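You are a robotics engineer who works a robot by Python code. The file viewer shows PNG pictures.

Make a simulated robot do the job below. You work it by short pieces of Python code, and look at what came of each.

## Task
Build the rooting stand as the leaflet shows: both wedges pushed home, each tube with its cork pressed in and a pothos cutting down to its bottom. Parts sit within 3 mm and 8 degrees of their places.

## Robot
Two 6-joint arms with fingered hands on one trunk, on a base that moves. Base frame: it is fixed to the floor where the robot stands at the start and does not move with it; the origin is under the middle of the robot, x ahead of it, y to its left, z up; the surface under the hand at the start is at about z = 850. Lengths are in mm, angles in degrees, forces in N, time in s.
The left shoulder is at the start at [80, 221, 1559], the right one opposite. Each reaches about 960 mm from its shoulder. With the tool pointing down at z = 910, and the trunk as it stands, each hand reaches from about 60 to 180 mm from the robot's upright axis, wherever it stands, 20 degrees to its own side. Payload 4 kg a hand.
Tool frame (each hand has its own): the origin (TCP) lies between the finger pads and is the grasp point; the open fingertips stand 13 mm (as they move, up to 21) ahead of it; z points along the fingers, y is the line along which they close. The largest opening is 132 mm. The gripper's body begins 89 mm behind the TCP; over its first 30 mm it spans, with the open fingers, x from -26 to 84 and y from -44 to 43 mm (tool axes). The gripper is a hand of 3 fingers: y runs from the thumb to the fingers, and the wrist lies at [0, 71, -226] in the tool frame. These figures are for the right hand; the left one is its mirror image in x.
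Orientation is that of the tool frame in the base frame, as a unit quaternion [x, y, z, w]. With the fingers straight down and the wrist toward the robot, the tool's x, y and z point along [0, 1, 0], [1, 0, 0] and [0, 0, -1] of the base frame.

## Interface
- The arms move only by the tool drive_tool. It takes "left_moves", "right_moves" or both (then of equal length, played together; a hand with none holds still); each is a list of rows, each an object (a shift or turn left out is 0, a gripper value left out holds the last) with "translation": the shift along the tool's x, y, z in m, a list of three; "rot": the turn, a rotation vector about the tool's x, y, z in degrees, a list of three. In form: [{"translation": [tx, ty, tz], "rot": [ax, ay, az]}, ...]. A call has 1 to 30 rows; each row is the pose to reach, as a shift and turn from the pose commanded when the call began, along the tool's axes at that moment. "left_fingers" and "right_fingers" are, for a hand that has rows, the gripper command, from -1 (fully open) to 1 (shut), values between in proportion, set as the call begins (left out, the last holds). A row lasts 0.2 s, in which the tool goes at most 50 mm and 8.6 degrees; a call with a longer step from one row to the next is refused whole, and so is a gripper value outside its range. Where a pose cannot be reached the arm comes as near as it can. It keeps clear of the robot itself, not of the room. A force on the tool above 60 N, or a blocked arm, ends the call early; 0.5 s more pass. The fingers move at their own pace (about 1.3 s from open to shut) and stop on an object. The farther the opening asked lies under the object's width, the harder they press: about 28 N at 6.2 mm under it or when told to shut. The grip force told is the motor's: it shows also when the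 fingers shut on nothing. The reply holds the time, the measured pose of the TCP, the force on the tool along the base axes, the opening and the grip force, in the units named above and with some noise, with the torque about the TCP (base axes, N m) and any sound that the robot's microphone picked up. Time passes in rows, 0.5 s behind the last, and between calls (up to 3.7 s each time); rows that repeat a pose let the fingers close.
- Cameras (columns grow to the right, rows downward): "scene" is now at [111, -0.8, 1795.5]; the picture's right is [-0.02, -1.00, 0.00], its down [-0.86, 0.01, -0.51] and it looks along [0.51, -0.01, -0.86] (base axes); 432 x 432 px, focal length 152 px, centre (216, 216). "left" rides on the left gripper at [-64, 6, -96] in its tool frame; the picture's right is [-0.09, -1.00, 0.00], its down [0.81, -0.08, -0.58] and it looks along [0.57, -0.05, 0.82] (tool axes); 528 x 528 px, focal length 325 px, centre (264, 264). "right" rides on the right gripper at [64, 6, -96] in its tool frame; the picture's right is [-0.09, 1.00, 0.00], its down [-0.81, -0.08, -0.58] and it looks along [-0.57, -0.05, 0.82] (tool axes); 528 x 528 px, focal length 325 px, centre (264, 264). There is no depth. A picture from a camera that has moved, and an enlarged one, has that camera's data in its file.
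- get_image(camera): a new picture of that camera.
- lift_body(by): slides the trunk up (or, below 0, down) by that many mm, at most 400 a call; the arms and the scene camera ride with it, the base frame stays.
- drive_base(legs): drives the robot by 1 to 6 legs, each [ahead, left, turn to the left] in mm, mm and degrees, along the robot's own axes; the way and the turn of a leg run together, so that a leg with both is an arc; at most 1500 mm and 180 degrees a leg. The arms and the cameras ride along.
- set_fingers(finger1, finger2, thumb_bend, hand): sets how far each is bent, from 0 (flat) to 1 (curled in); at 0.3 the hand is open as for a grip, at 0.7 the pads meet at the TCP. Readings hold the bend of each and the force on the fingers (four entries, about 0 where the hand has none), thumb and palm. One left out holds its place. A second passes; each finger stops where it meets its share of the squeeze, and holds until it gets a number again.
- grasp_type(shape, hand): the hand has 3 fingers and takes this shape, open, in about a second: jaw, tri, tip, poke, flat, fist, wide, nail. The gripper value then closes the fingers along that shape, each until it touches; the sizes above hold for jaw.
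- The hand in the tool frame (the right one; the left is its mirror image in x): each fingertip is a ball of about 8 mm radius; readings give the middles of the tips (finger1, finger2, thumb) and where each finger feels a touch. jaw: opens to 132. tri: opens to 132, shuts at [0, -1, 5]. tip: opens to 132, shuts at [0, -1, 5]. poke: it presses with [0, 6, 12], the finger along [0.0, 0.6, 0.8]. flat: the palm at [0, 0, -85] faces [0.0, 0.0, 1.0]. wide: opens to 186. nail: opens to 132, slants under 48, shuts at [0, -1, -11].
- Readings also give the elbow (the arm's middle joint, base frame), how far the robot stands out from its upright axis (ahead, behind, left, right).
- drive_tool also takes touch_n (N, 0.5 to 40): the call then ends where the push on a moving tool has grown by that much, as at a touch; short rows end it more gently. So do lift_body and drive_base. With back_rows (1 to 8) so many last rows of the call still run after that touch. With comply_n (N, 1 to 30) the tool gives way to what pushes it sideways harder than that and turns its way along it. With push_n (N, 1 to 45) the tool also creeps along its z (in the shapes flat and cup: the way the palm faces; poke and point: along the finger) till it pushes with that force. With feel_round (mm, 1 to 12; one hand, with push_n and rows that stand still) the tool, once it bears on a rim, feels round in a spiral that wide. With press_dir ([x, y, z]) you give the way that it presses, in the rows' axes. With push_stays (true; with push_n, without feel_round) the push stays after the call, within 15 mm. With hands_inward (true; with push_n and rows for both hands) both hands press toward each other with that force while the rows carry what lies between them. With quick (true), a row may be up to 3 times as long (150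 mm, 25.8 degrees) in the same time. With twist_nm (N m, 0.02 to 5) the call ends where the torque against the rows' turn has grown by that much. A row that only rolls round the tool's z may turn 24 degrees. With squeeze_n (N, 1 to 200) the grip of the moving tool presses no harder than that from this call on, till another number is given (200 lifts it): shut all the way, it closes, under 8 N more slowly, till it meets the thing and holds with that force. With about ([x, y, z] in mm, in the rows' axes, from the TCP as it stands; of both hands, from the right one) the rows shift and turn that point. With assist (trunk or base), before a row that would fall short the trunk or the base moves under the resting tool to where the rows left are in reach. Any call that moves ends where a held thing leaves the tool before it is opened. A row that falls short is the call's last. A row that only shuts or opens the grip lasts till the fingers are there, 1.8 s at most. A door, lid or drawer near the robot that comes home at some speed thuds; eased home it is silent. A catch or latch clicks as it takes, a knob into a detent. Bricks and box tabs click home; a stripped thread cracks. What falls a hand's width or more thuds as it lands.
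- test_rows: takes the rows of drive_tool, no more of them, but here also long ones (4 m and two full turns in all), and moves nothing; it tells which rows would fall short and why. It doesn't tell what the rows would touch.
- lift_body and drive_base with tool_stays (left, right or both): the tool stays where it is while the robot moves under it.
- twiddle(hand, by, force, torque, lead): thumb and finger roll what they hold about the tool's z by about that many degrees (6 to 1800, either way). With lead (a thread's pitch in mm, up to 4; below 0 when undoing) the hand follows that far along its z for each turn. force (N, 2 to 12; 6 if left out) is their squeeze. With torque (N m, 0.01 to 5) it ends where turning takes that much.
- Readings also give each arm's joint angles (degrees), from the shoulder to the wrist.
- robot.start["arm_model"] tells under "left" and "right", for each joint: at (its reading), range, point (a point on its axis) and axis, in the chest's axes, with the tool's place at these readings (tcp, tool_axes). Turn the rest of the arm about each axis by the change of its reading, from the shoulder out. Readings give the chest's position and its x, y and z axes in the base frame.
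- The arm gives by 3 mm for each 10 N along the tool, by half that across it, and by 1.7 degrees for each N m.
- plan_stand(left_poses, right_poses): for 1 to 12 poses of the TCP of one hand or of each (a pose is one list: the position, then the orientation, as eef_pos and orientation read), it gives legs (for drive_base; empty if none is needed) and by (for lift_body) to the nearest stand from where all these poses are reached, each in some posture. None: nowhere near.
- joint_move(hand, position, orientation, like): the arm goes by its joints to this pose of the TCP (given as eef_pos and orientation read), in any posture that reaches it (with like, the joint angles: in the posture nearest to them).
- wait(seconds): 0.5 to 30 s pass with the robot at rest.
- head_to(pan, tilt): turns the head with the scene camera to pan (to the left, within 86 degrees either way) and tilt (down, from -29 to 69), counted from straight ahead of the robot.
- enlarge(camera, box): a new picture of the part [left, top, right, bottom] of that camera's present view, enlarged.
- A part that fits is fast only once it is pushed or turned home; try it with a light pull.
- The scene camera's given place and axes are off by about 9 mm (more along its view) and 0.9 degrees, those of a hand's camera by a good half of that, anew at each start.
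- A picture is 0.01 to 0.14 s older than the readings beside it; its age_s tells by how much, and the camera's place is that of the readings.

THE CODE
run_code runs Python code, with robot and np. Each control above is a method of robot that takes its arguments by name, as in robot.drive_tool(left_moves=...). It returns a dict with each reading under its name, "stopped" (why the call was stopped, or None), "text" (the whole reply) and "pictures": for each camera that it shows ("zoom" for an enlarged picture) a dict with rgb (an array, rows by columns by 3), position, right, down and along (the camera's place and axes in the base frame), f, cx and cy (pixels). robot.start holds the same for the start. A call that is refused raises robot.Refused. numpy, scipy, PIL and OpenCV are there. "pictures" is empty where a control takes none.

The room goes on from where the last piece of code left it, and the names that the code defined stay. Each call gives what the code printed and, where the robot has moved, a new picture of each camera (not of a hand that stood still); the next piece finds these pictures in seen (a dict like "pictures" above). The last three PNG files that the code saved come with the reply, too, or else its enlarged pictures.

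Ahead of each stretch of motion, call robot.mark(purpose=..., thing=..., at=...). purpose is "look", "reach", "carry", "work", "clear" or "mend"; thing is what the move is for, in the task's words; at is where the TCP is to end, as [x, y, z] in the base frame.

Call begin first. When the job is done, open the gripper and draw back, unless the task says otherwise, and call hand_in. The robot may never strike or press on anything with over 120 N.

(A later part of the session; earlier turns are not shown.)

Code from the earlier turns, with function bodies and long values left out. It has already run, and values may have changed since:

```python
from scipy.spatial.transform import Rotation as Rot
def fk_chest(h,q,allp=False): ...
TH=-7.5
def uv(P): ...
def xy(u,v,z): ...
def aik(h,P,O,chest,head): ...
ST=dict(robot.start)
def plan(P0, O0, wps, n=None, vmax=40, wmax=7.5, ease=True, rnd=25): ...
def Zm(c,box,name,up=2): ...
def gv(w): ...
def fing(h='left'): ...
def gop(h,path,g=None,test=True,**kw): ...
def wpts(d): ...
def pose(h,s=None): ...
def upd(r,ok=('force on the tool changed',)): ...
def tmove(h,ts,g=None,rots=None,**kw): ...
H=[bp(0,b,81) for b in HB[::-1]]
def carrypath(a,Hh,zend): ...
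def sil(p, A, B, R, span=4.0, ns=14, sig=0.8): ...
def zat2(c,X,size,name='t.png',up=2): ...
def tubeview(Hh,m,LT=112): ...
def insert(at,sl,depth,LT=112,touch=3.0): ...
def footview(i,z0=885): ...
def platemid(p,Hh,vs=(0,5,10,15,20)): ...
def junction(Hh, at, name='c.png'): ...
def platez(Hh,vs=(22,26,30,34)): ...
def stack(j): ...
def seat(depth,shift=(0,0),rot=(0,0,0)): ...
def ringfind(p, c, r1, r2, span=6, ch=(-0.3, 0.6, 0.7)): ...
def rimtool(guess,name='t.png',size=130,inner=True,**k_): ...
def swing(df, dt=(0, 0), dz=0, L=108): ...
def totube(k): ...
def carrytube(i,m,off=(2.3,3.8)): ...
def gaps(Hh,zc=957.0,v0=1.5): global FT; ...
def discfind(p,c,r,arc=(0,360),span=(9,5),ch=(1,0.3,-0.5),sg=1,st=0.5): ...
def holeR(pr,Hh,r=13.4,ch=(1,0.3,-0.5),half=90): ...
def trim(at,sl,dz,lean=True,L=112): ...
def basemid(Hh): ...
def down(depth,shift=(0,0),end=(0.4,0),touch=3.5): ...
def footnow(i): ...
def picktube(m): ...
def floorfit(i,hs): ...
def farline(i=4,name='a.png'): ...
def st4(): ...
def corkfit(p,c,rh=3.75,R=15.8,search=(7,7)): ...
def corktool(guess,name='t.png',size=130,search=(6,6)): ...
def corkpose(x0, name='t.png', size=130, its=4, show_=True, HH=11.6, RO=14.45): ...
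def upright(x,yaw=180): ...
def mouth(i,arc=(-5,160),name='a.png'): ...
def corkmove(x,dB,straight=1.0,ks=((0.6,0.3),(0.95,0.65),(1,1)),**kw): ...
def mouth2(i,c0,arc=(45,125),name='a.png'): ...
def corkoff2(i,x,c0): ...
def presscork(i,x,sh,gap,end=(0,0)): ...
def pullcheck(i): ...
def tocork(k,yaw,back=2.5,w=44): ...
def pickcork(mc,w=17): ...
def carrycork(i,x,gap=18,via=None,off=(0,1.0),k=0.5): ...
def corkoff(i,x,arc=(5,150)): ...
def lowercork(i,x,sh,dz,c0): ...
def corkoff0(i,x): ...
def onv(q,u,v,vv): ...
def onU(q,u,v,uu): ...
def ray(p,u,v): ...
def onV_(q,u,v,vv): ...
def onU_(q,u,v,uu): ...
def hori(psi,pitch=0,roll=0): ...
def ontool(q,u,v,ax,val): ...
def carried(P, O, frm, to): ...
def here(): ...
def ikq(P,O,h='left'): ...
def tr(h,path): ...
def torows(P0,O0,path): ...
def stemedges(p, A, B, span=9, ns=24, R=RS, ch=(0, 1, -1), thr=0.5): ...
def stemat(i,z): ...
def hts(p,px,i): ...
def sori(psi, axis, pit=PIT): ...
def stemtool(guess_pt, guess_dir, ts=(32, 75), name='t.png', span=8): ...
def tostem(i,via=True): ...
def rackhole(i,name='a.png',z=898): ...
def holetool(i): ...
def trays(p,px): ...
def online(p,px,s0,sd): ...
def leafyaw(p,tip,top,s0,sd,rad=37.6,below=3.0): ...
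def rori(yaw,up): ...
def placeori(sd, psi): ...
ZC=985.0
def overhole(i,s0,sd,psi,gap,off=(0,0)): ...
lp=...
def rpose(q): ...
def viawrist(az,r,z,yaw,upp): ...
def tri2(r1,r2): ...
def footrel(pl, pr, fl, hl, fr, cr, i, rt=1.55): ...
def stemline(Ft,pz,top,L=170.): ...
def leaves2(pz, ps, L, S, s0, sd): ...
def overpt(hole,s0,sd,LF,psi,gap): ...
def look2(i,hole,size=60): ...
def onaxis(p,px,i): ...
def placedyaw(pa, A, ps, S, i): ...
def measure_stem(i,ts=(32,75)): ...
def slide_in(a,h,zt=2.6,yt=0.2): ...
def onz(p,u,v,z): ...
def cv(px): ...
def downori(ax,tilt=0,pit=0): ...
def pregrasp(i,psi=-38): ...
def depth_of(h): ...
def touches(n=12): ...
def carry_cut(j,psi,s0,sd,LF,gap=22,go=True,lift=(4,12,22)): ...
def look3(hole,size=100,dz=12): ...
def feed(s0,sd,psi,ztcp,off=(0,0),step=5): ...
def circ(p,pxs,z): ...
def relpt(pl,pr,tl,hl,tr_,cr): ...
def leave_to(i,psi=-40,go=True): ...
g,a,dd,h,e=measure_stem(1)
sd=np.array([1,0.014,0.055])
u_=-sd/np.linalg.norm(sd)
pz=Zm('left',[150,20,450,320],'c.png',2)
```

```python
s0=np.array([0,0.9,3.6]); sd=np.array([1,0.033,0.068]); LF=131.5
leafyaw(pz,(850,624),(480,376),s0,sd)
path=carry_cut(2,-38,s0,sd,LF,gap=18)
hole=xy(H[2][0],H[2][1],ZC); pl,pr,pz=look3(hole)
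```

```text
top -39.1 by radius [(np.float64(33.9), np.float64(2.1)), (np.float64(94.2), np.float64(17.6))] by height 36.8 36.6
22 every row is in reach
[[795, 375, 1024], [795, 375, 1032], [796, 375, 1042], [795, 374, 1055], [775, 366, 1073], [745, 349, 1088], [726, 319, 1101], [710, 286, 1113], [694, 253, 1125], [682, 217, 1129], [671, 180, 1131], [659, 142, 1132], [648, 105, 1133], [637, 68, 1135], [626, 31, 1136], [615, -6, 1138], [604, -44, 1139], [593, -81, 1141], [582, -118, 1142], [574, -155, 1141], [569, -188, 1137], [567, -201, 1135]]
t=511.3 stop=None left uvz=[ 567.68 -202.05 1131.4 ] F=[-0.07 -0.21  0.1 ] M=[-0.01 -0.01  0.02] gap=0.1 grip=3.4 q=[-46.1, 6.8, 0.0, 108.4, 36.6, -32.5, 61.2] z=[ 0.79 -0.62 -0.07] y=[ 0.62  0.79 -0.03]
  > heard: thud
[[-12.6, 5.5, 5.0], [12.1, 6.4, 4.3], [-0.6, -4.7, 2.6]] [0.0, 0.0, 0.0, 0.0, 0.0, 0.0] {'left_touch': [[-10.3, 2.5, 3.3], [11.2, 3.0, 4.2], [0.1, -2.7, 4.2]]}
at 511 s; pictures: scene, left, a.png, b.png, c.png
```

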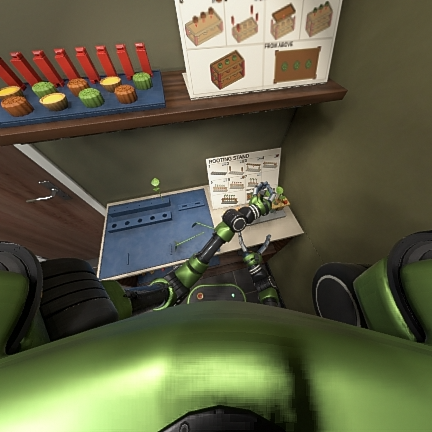

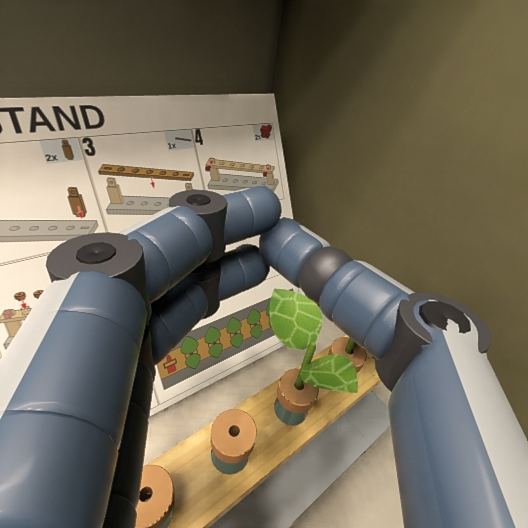

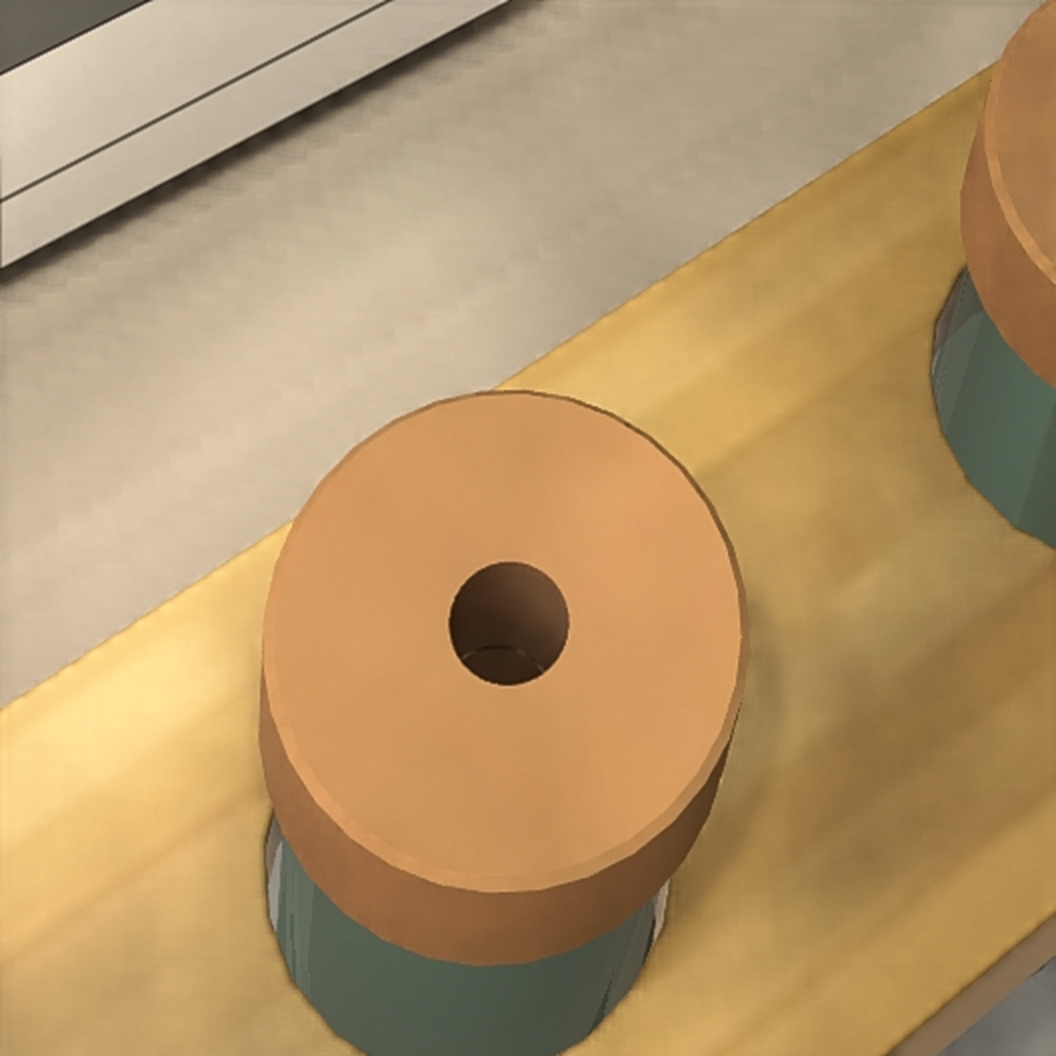

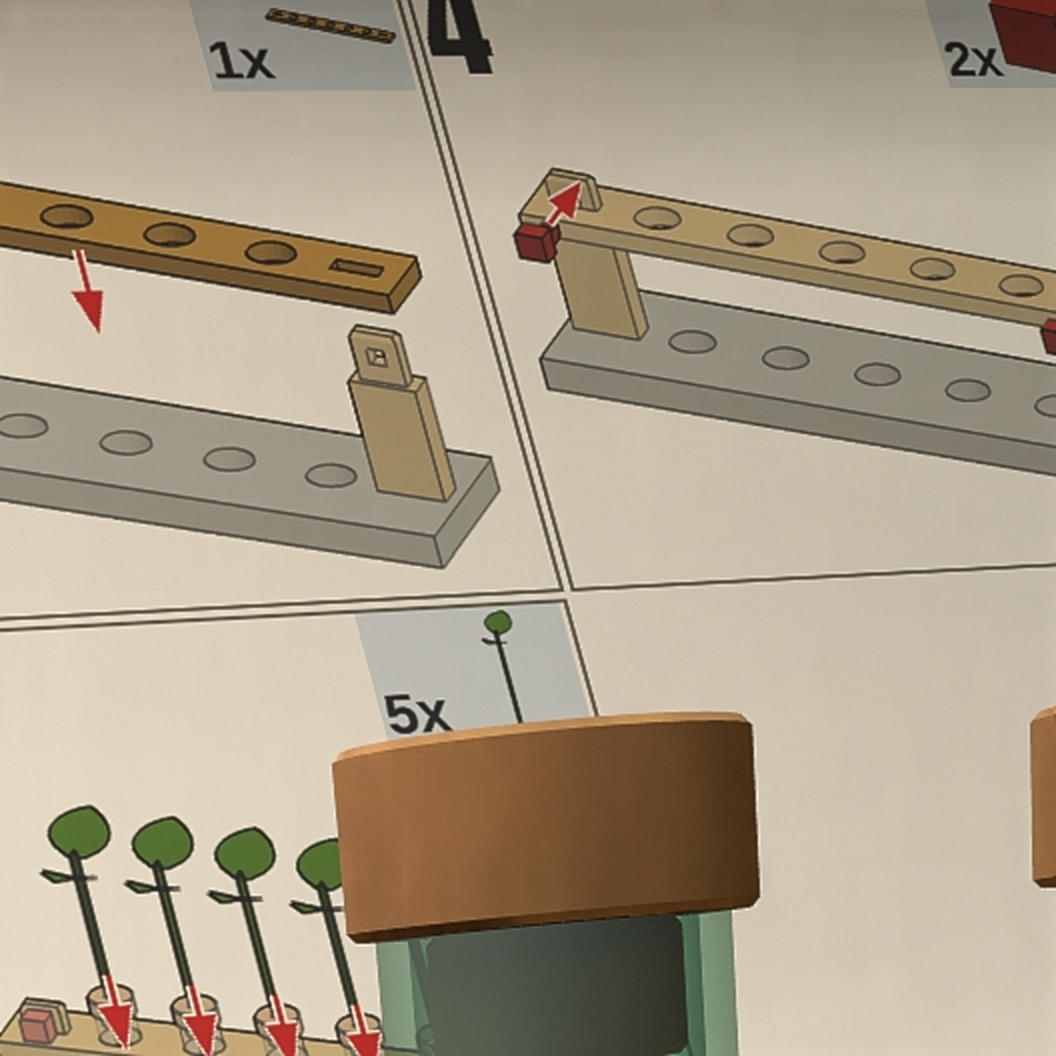

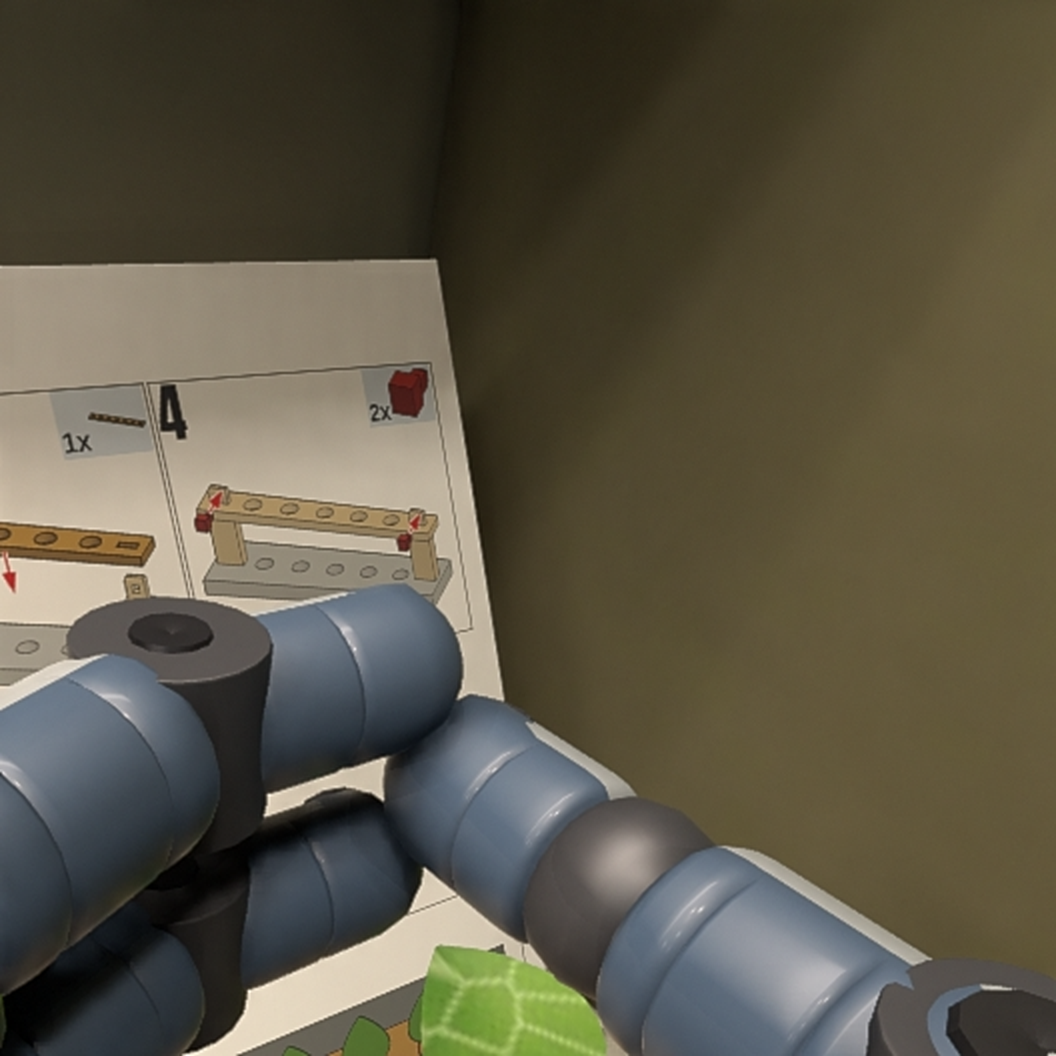

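```python
print(ST['text'][-400:])
ps=Zm('scene',[160,195,240,275],'s.png',2)
pr=Zm('right',[0,0,528,528],'b.png',2)
print(robot.start.keys())
```

```text
5]
right_elbow: [-63.1, -16.2, 1077.5]
left joints allow a turn about the tool's z of: [300.0, -30.0]
trunk travel left (down, up): [-654.0, 186.0]
robot x, y, heading: [118.7, 131.6, -20.9]
stands out: [555.0, 290.0, 321.0, 299.0]
chest position: [117.1, 132.5, 1401.6]
chest axes: [[0.935, -0.3547, -0.0008], [0.3547, 0.935, 0.0007], [0.0005, -0.0009, 1.0]]
head pan, tilt: [-0.9, 59.1]
heard: thud
dict_keys(['stopped', 'text', 'time', 'left_eef_pos', 'left_orientation', 'left_wrist_force', 'left_moment', 'left_finger_gap', 'left_gripper_force', 'left_shape', 'left_bend', 'left_finger forces', 'left_fingertips', 'left_joint angles', 'left_elbow', 'right_eef_pos', 'right_orientation', 'right_wrist_force', 'right_moment', 'right_finger_gap', 'right_gripper_force', 'right_shape', 'right_bend', 'right_finger forces', 'right_fingertips', 'right_joint angles', 'right_elbow', 'trunk travel left (down, up)', 'robot x, y, heading', 'stands out', 'chest position', 'chest axes', 'head pan, tilt', 'pictures', 'arm_model'])
at 511 s; pictures: s.png, b.png
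```

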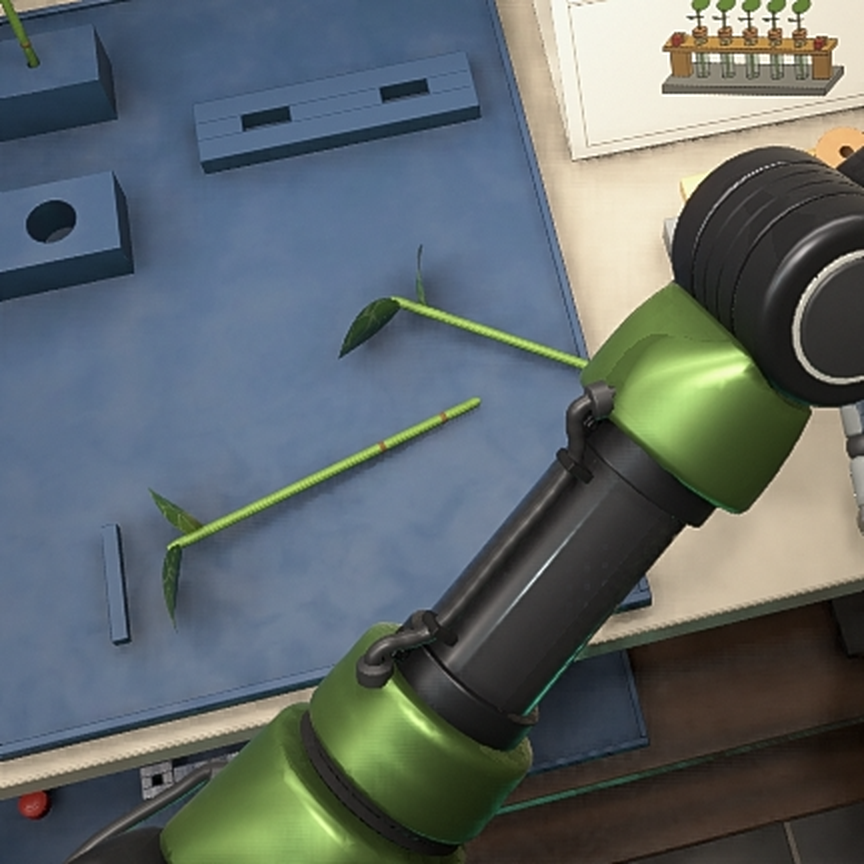

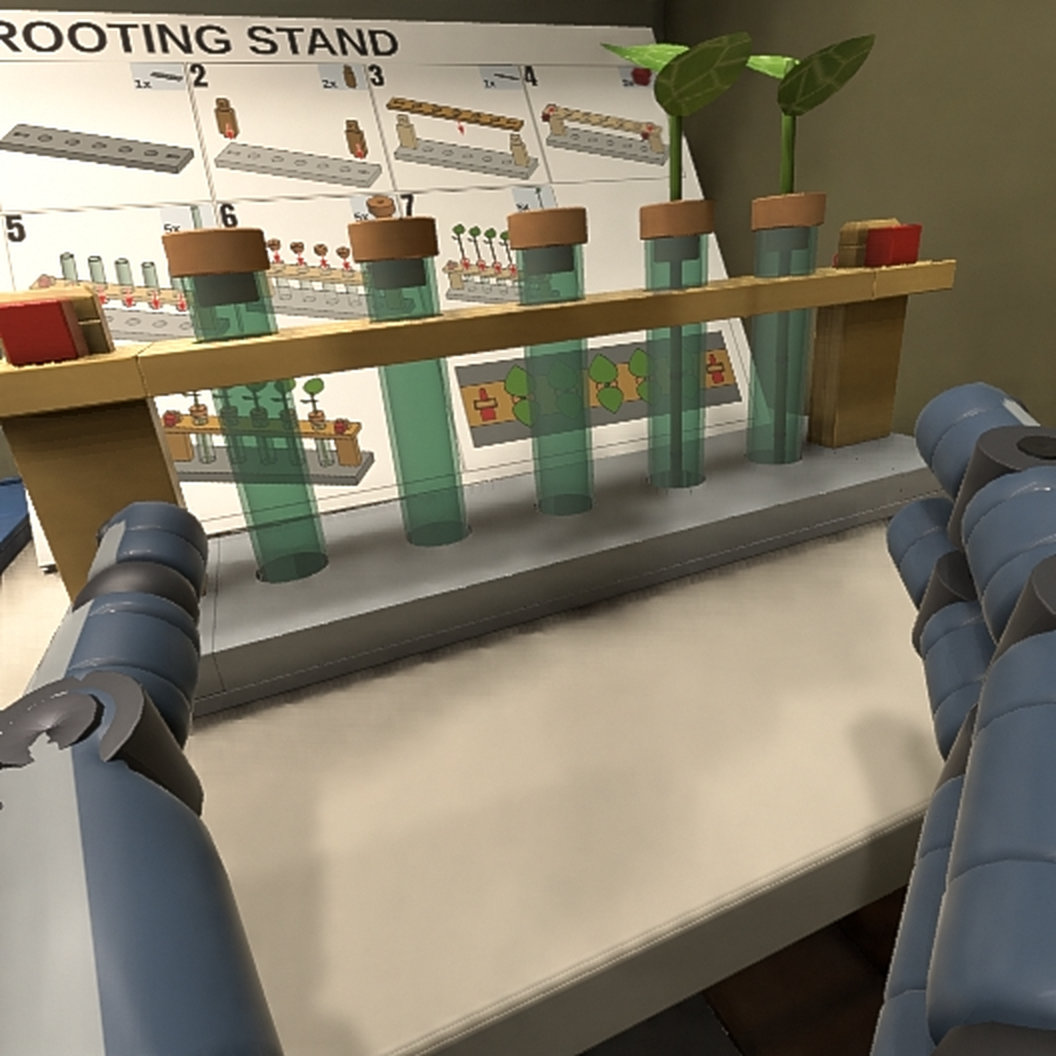

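```python
PIT2=0.0; ZG=994
def pregrasp(i,psi=-42,dz=25.):
    S=stemat(i,ZG); ax=stemat(i,ZG+1)-S; O=sori(psi,ax,PIT2); return xy(*S)-O@np.array([0,0.2,dz]),O
Tp,Op=pregrasp(0); t=uv(Tp)
robot.mark(purpose='reach',thing='pothos cutting',at=(Tp+Op[:,2]*30).tolist())
r=upd(robot.grasp_type(shape='nail',hand='left')); fing()
P0,O0=pose('left')
path=plan(P0,O0,[(xy(600,-40,1100),hori(-38,3)),(xy(712,t[1]-22,1003),hori(-40,2)),(Tp,Op)],vmax=42)
print(len(path),tr('left',path)); print([uv(q).round().astype(int).tolist() for q,o in path])
gop('left',path,g=gv(22)); print(ST['left_fingertips'],ST['left_bend'])
g,a,dd,h,e=measure_stem(0); print('depth',depth_of(h))
```

```text
[[-12.0, 68.0, 6.9], [12.6, 67.8, 6.7], [0.2, -72.0, 6.3]] [0.0, 0.0, 0.0, 0.0, 0.1, 0.0] {'left_touch': [[-10.3, 2.5, 3.3], [11.2, 3.0, 4.2], [0.1, -2.7, 4.2]]}
17 every row is in reach
[[570, -188, 1129], [577, -156, 1123], [584, -118, 1115], [592, -80, 1108], [600, -42, 1100], [611, -5, 1090], [623, 31, 1080], [635, 67, 1069], [647, 103, 1059], [659, 140, 1049], [671, 176, 1038], [683, 212, 1028], [695, 248, 1017], [708, 284, 1007], [735, 306, 1000], [767, 316, 996], [780, 321, 995]]
t=516.8 stop=None left uvz=[783.47 320.51 996.05] F=[ 0.34  0.45 -0.2 ] M=[-0.02 -0.01 -0.01] gap=22.3 grip=0.0 q=[35.6, 14.2, 0.0, 74.7, 89.1, -104.2, 0.9] z=[ 0.74 -0.67 -0.03] y=[ 0.67  0.74 -0.02]
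[[-11.4, 19.2, -10.6], [11.9, 18.8, -11.0], [0.3, -20.2, -12.3]] [0.69, 0.69, 0.48]
guess [ 0.   -2.05 22.28] [ 1.    0.   -0.01]
stem at x=0 [ 0.   -1.47 22.33] slope [ 1.    0.01 -0.  ] r 2.503 23
hole 0 [795.26 304.96 898.  ] 3.618 0.01 tool [97.5 -1.3 22.3]
scaled [794.4 306.  899.9] [95.58 -1.21 20.87]
depth 21.7193145921132
at 517 s; pictures: scene, left, t.png, a.png
```

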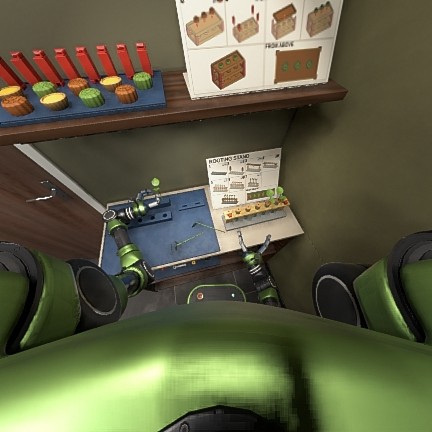

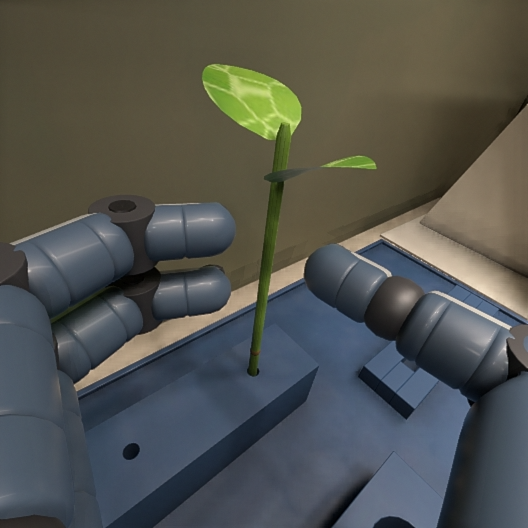

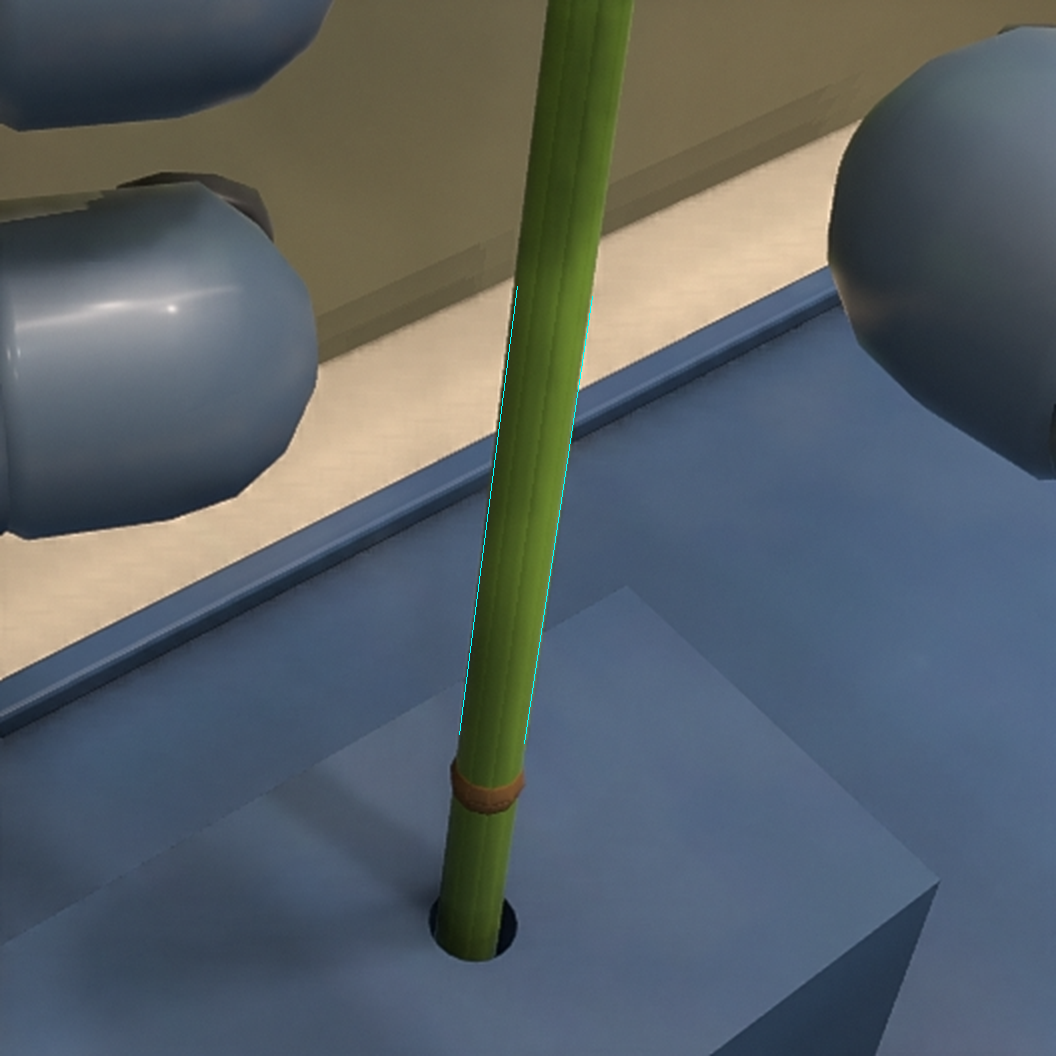

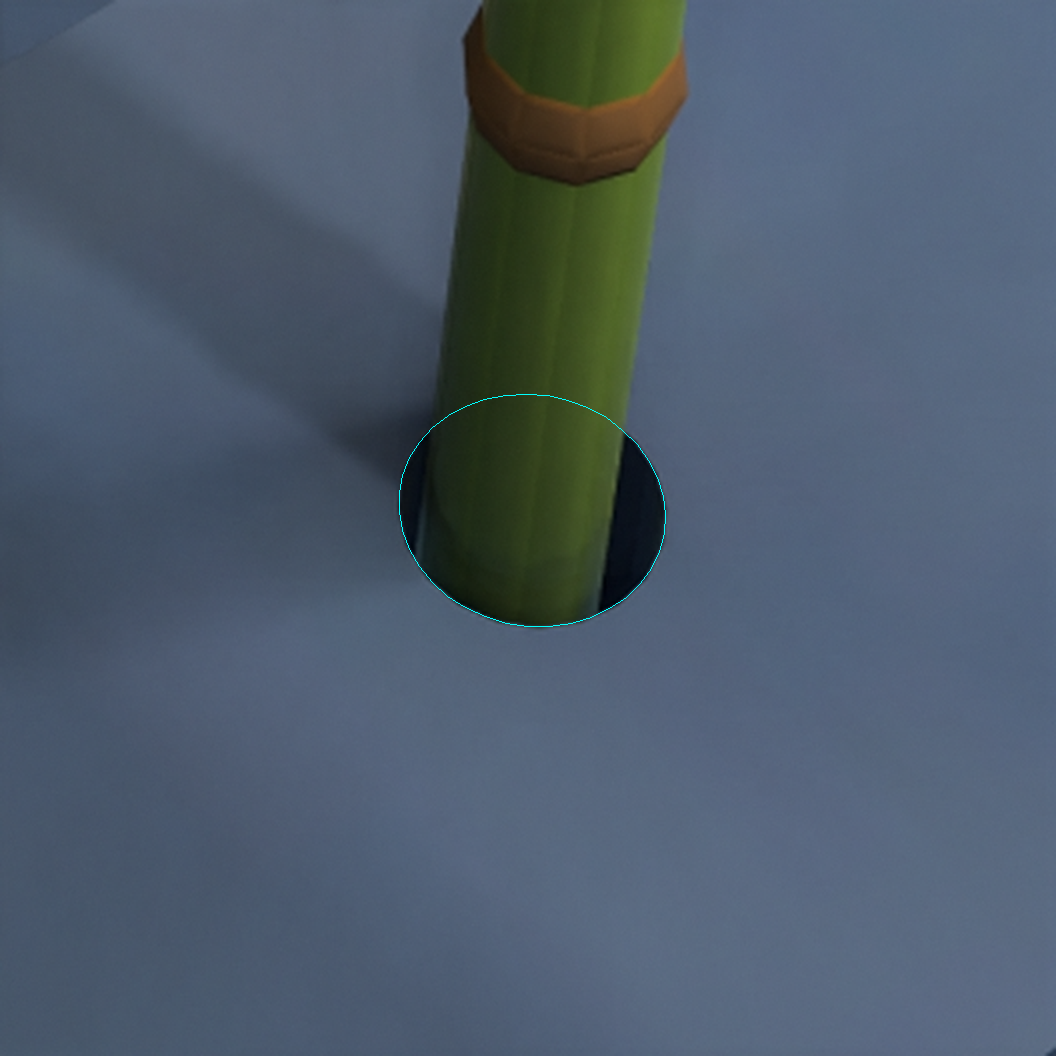

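```python
def bias(pts,Os,stand,dt=0.2):
    ch=xy(stand[0],stand[1],1402); Q=[]
    for P,O in zip(pts,Os):
        o,D=aik('left',xy(*P),O,ch,TH+stand[2]); Q.append(o[0] if not Q else min(o,key=lambda q:np.abs(q-Q[-1]).sum()))
    Q=np.array(Q); L=np.zeros(3); A=np.zeros(3); cum=[]
    for k in range(len(Q)-1):
        q=(Q[k]+Q[k+1])/2; qd=(Q[k+1]-Q[k])/dt; h=0.05
        (p0,o0),(p1,o1),(p2,o2)=[fk_chest('left',q+s*h*qd) for s in(-1,0,1)]
        L+=o1.T@(p0-2*p1+p2)/h**2*dt; A+=(Rot.from_matrix(o1.T@o2).as_rotvec()+Rot.from_matrix(o1.T@o0).as_rotvec())/h**2*dt; cum.append((L.copy(),A.copy()))
    return cum
def mk(pts,p0,p1): return pts,[hori(p0+(p1-p0)*k/(len(pts)-1),4) for k in range(len(pts))]
c1=[uv(p) for p,o in lp]
c2=[[801,515,1042],[790,509,1058],[780,504,1068],[749,485,1085],[728,453,1099],[709,420,1112],[692,385,1123],[682,346,1127],[675,305,1128],[667,265,1130],[659,225,1132],[651,185,1134],[643,145,1135],[636,105,1137],[628,64,1139]]
c3_=[[800,444,1042],[799,443,1056],[779,435,1074],[748,418,1088],[729,388,1101],[711,355,1113],[694,322,1125]]+[[694-105*k/12,322-442*k/12,1125+18*k/12] for k in range(1,13)]
c4=[[796,375,1042],[795,374,1055],[775,366,1073],[745,349,1088],[726,319,1101],[710,286,1113],[694,253,1125],[682,217,1129],[671,180,1131],[659,142,1132],[648,105,1133],[637,68,1135],[626,31,1136],[615,-6,1138],[604,-44,1139],[593,-81,1141],[582,-118,1142],[574,-155,1141],[569,-188,1137]]
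for nm,(p,o),st in [('1 ok',mk(c1,-40,-40),(95,317.6,-9.4)),('2 fell',mk(c2,-37,-41),(97.8,249,-9.9)),('3 ok',mk(c3_,-38,-30),(97.8,249,-9.9)),('4 fell',mk(c4,-40,-38),(100.5,146,-13.4))]:
    cum=bias(p,o,st); print(nm,[(c[0].round().tolist(),c[1].round(2).tolist()) for c in (cum[6],cum[10],cum[-1])])
```

```text
1 ok [([-78.0, -67.0, -146.0], [0.04, -0.14, -0.03]), ([-112.0, -127.0, -237.0], [0.06, -0.32, -0.02]), ([-195.0, -254.0, -349.0], [0.15, -0.56, -0.04])]
2 fell [([-55.0, -54.0, -103.0], [0.03, -0.08, -0.03]), ([-76.0, -91.0, -198.0], [0.04, -0.19, 0.01]), ([-108.0, -149.0, -257.0], [0.07, -0.33, 0.0])]
3 ok [([-70.0, -27.0, -119.0], [0.02, -0.15, -0.05]), ([-113.0, -61.0, -216.0], [0.06, -0.36, -0.05]), ([-247.0, -192.0, -374.0], [0.25, -0.81, -0.17])]
4 fell [([-60.0, -46.0, -102.0], [0.03, -0.1, -0.03]), ([-89.0, -66.0, -208.0], [0.05, -0.24, 0.01]), ([-202.0, -198.0, -357.0], [0.18, -0.66, -0.07])]
at 517 s; pictures: none, as the robot has not moved
```

```python
slide_in(a,h,zt=-11.3,yt=0.2); print(ST['left_fingertips'])
g,a,dd,h,e=measure_stem(0); print('depth',depth_of(h))
```

```text
shift [ 0.   -1.67 33.02]
t=518.1 stop=None left uvz=[804.09 298.57 994.41] F=[-0.03  0.2  -0.2 ] M=[-0.01  0.02  0.  ] gap=12.0 grip=0.1 q=[32.1, 16.3, 0.0, 71.4, 89.0, -100.8, -0.3] z=[ 0.74 -0.67 -0.03] y=[ 0.67  0.74 -0.02]
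[[-12.1, 12.8, -10.9], [11.4, 14.1, -11.4], [0.0, -14.6, -12.3]]
guess [ 0.    0.44 -7.76] [ 1.  0. -0.]
stem at x=0 [ 0.    1.34 -7.68] slope [ 1.  0. -0.] r 2.538 24
hole 0 [794.72 305.68 898.  ] 3.632 0.01 tool [96.7  1.2 -8.6]
scaled [793.9 306.6 900.5] [94.28  1.35 -9.96]
depth -9.108760572233802
at 518 s; pictures: scene, left, t.png, a.png
```

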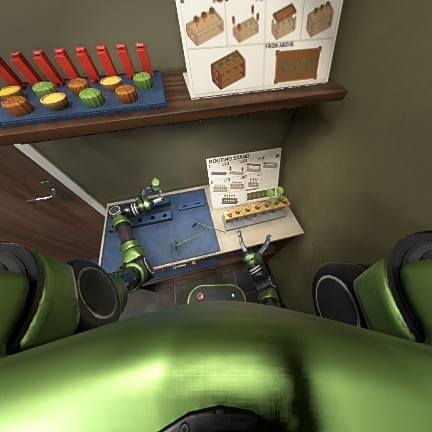

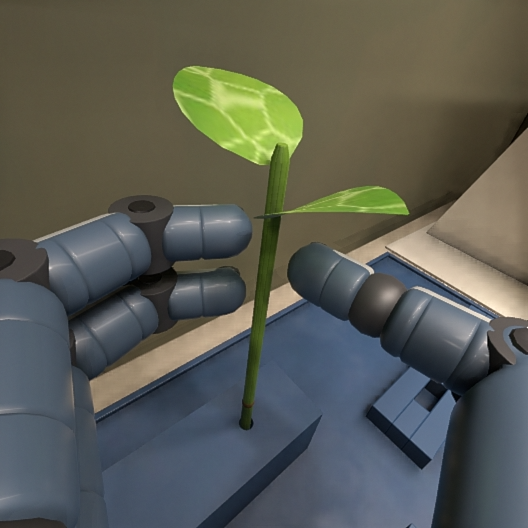

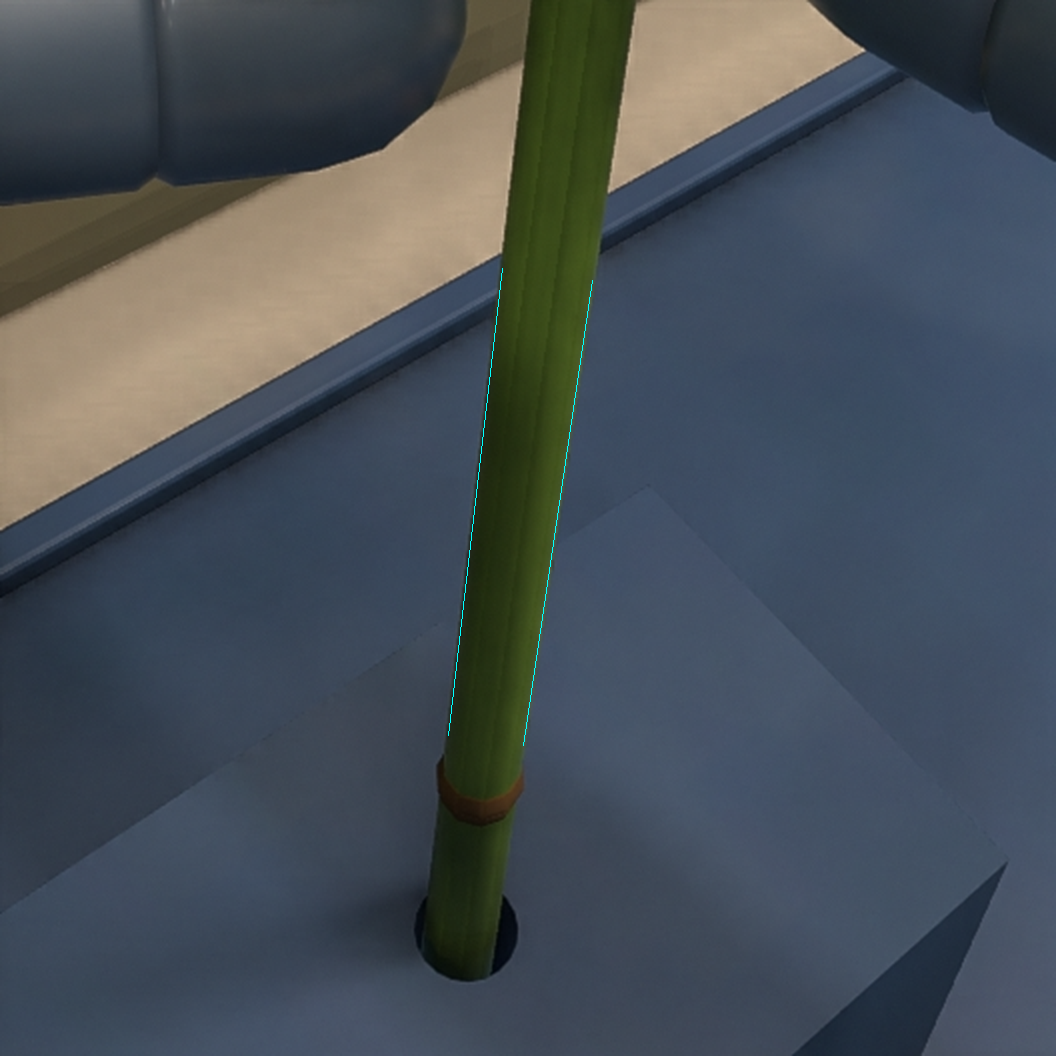

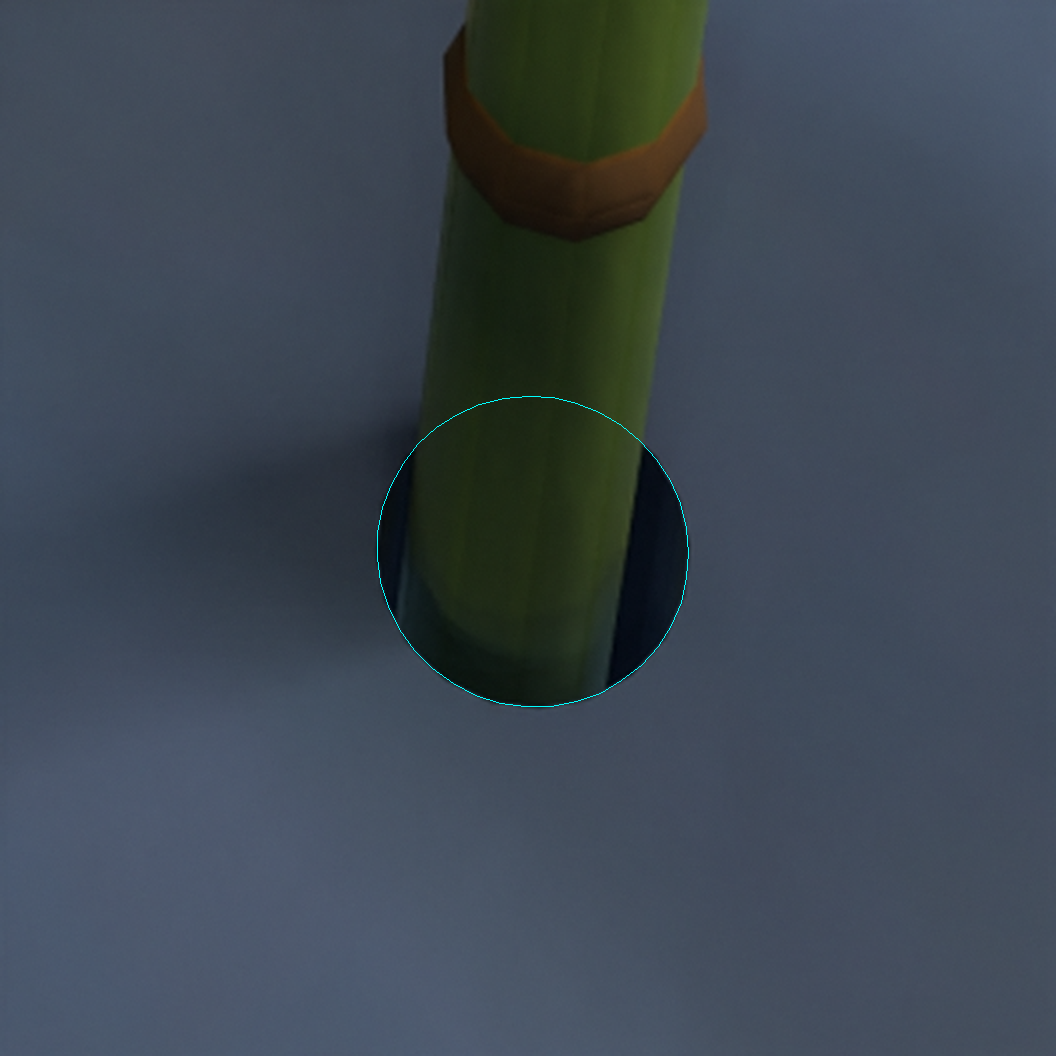

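```python
tmove('left',[(0,0.5,1.5),(0,0.8,2.6)])
g,a,dd,h,e=measure_stem(0); print('depth',depth_of(h))
```

```text
t=518.9 stop=None left uvz=[806.92 296.48 994.74] F=[0.01 0.71 0.2 ] M=[-0.03  0.01 -0.02] gap=12.0 grip=0.1 q=[31.9, 16.7, 0.0, 70.8, 89.0, -100.5, -0.4] z=[ 0.74 -0.67 -0.03] y=[ 0.67  0.74 -0.03]
guess [  0.     0.13 -11.25] [ 1.    0.   -0.01]
stem at x=0 [  0.     0.28 -11.23] slope [ 1.    0.   -0.01] r 2.531 24
hole 0 [794.47 304.51 898.  ] 3.645 0.01 tool [ 97.2   0.2 -11.5]
scaled [793.5 305.7 901. ] [ 94.21   0.33 -13.11]
depth -12.262410836632721
at 519 s; pictures: scene, t.png, a.png
```

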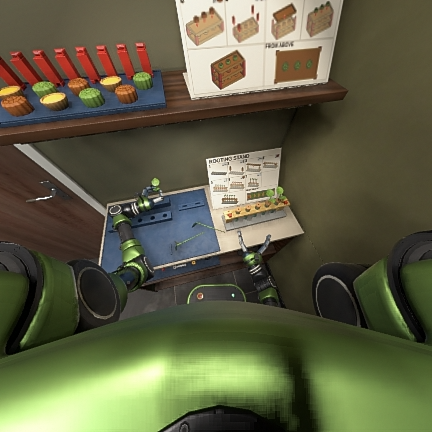

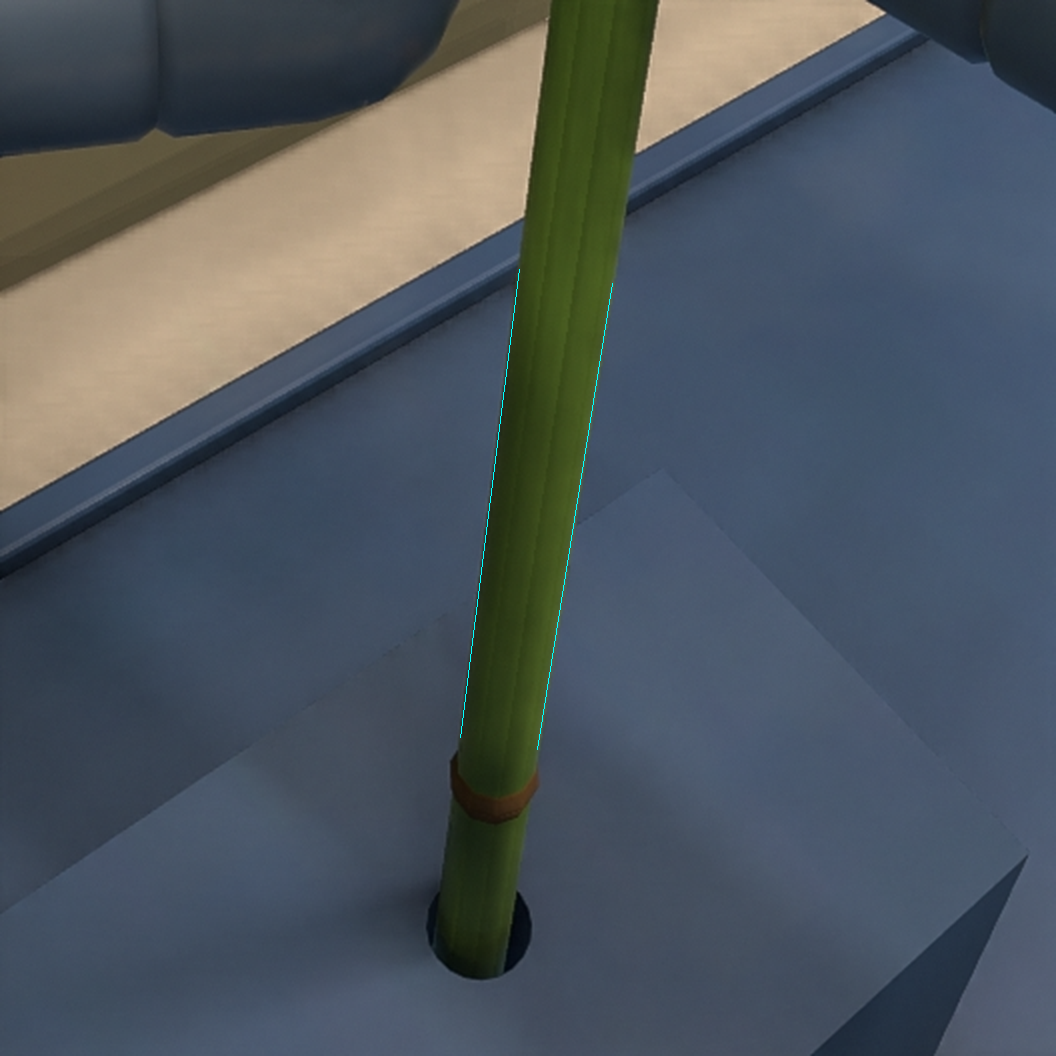

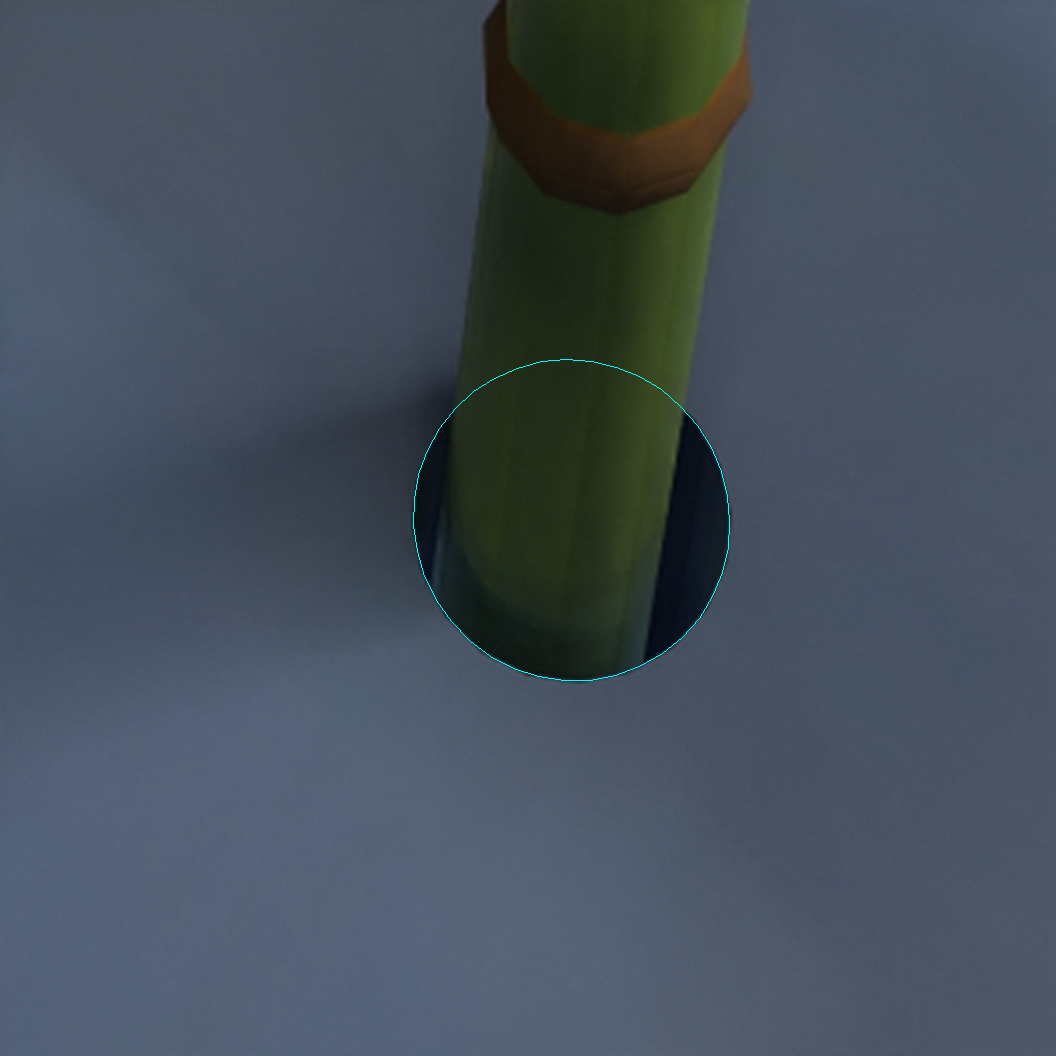

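```python
tmove('left',[(0,0,0)],g=gv(2.5),squeeze_n=5); fing(); print(ST['left_bend'])
a,dd,e=stemtool((0,0.5,-11.5),(1,0.0,-0.005))
pz0=Zm('left',[120,40,440,360],'c.png',2)
```

```text
t=520.1 stop=None left uvz=[806.94 296.5  994.94] F=[ 0.15  0.42 -0.1 ] M=[-0.02 -0.   -0.01] gap=1.5 grip=5.1 q=[31.9, 16.7, 0.0, 70.8, 89.0, -100.5, -0.4] z=[ 0.74 -0.67 -0.03] y=[ 0.67  0.74 -0.03]
[[-11.9, 9.4, -11.0], [12.1, 8.8, -11.1], [-0.6, -9.2, -11.9]] [2.3, 2.2, 0.0, 0.0, 4.5, 0.1] {'left_touch': [[-12.3, 3.4, -11.1], [11.3, 3.4, -10.7], [0.1, -1.7, -10.9]]}
[0.74, 0.74, 0.58]
stem at x=0 [  0.     1.02 -11.45] slope [ 1.   -0.01 -0.01] r 2.505 24
at 520 s; pictures: scene, left, t.png, c.png
```

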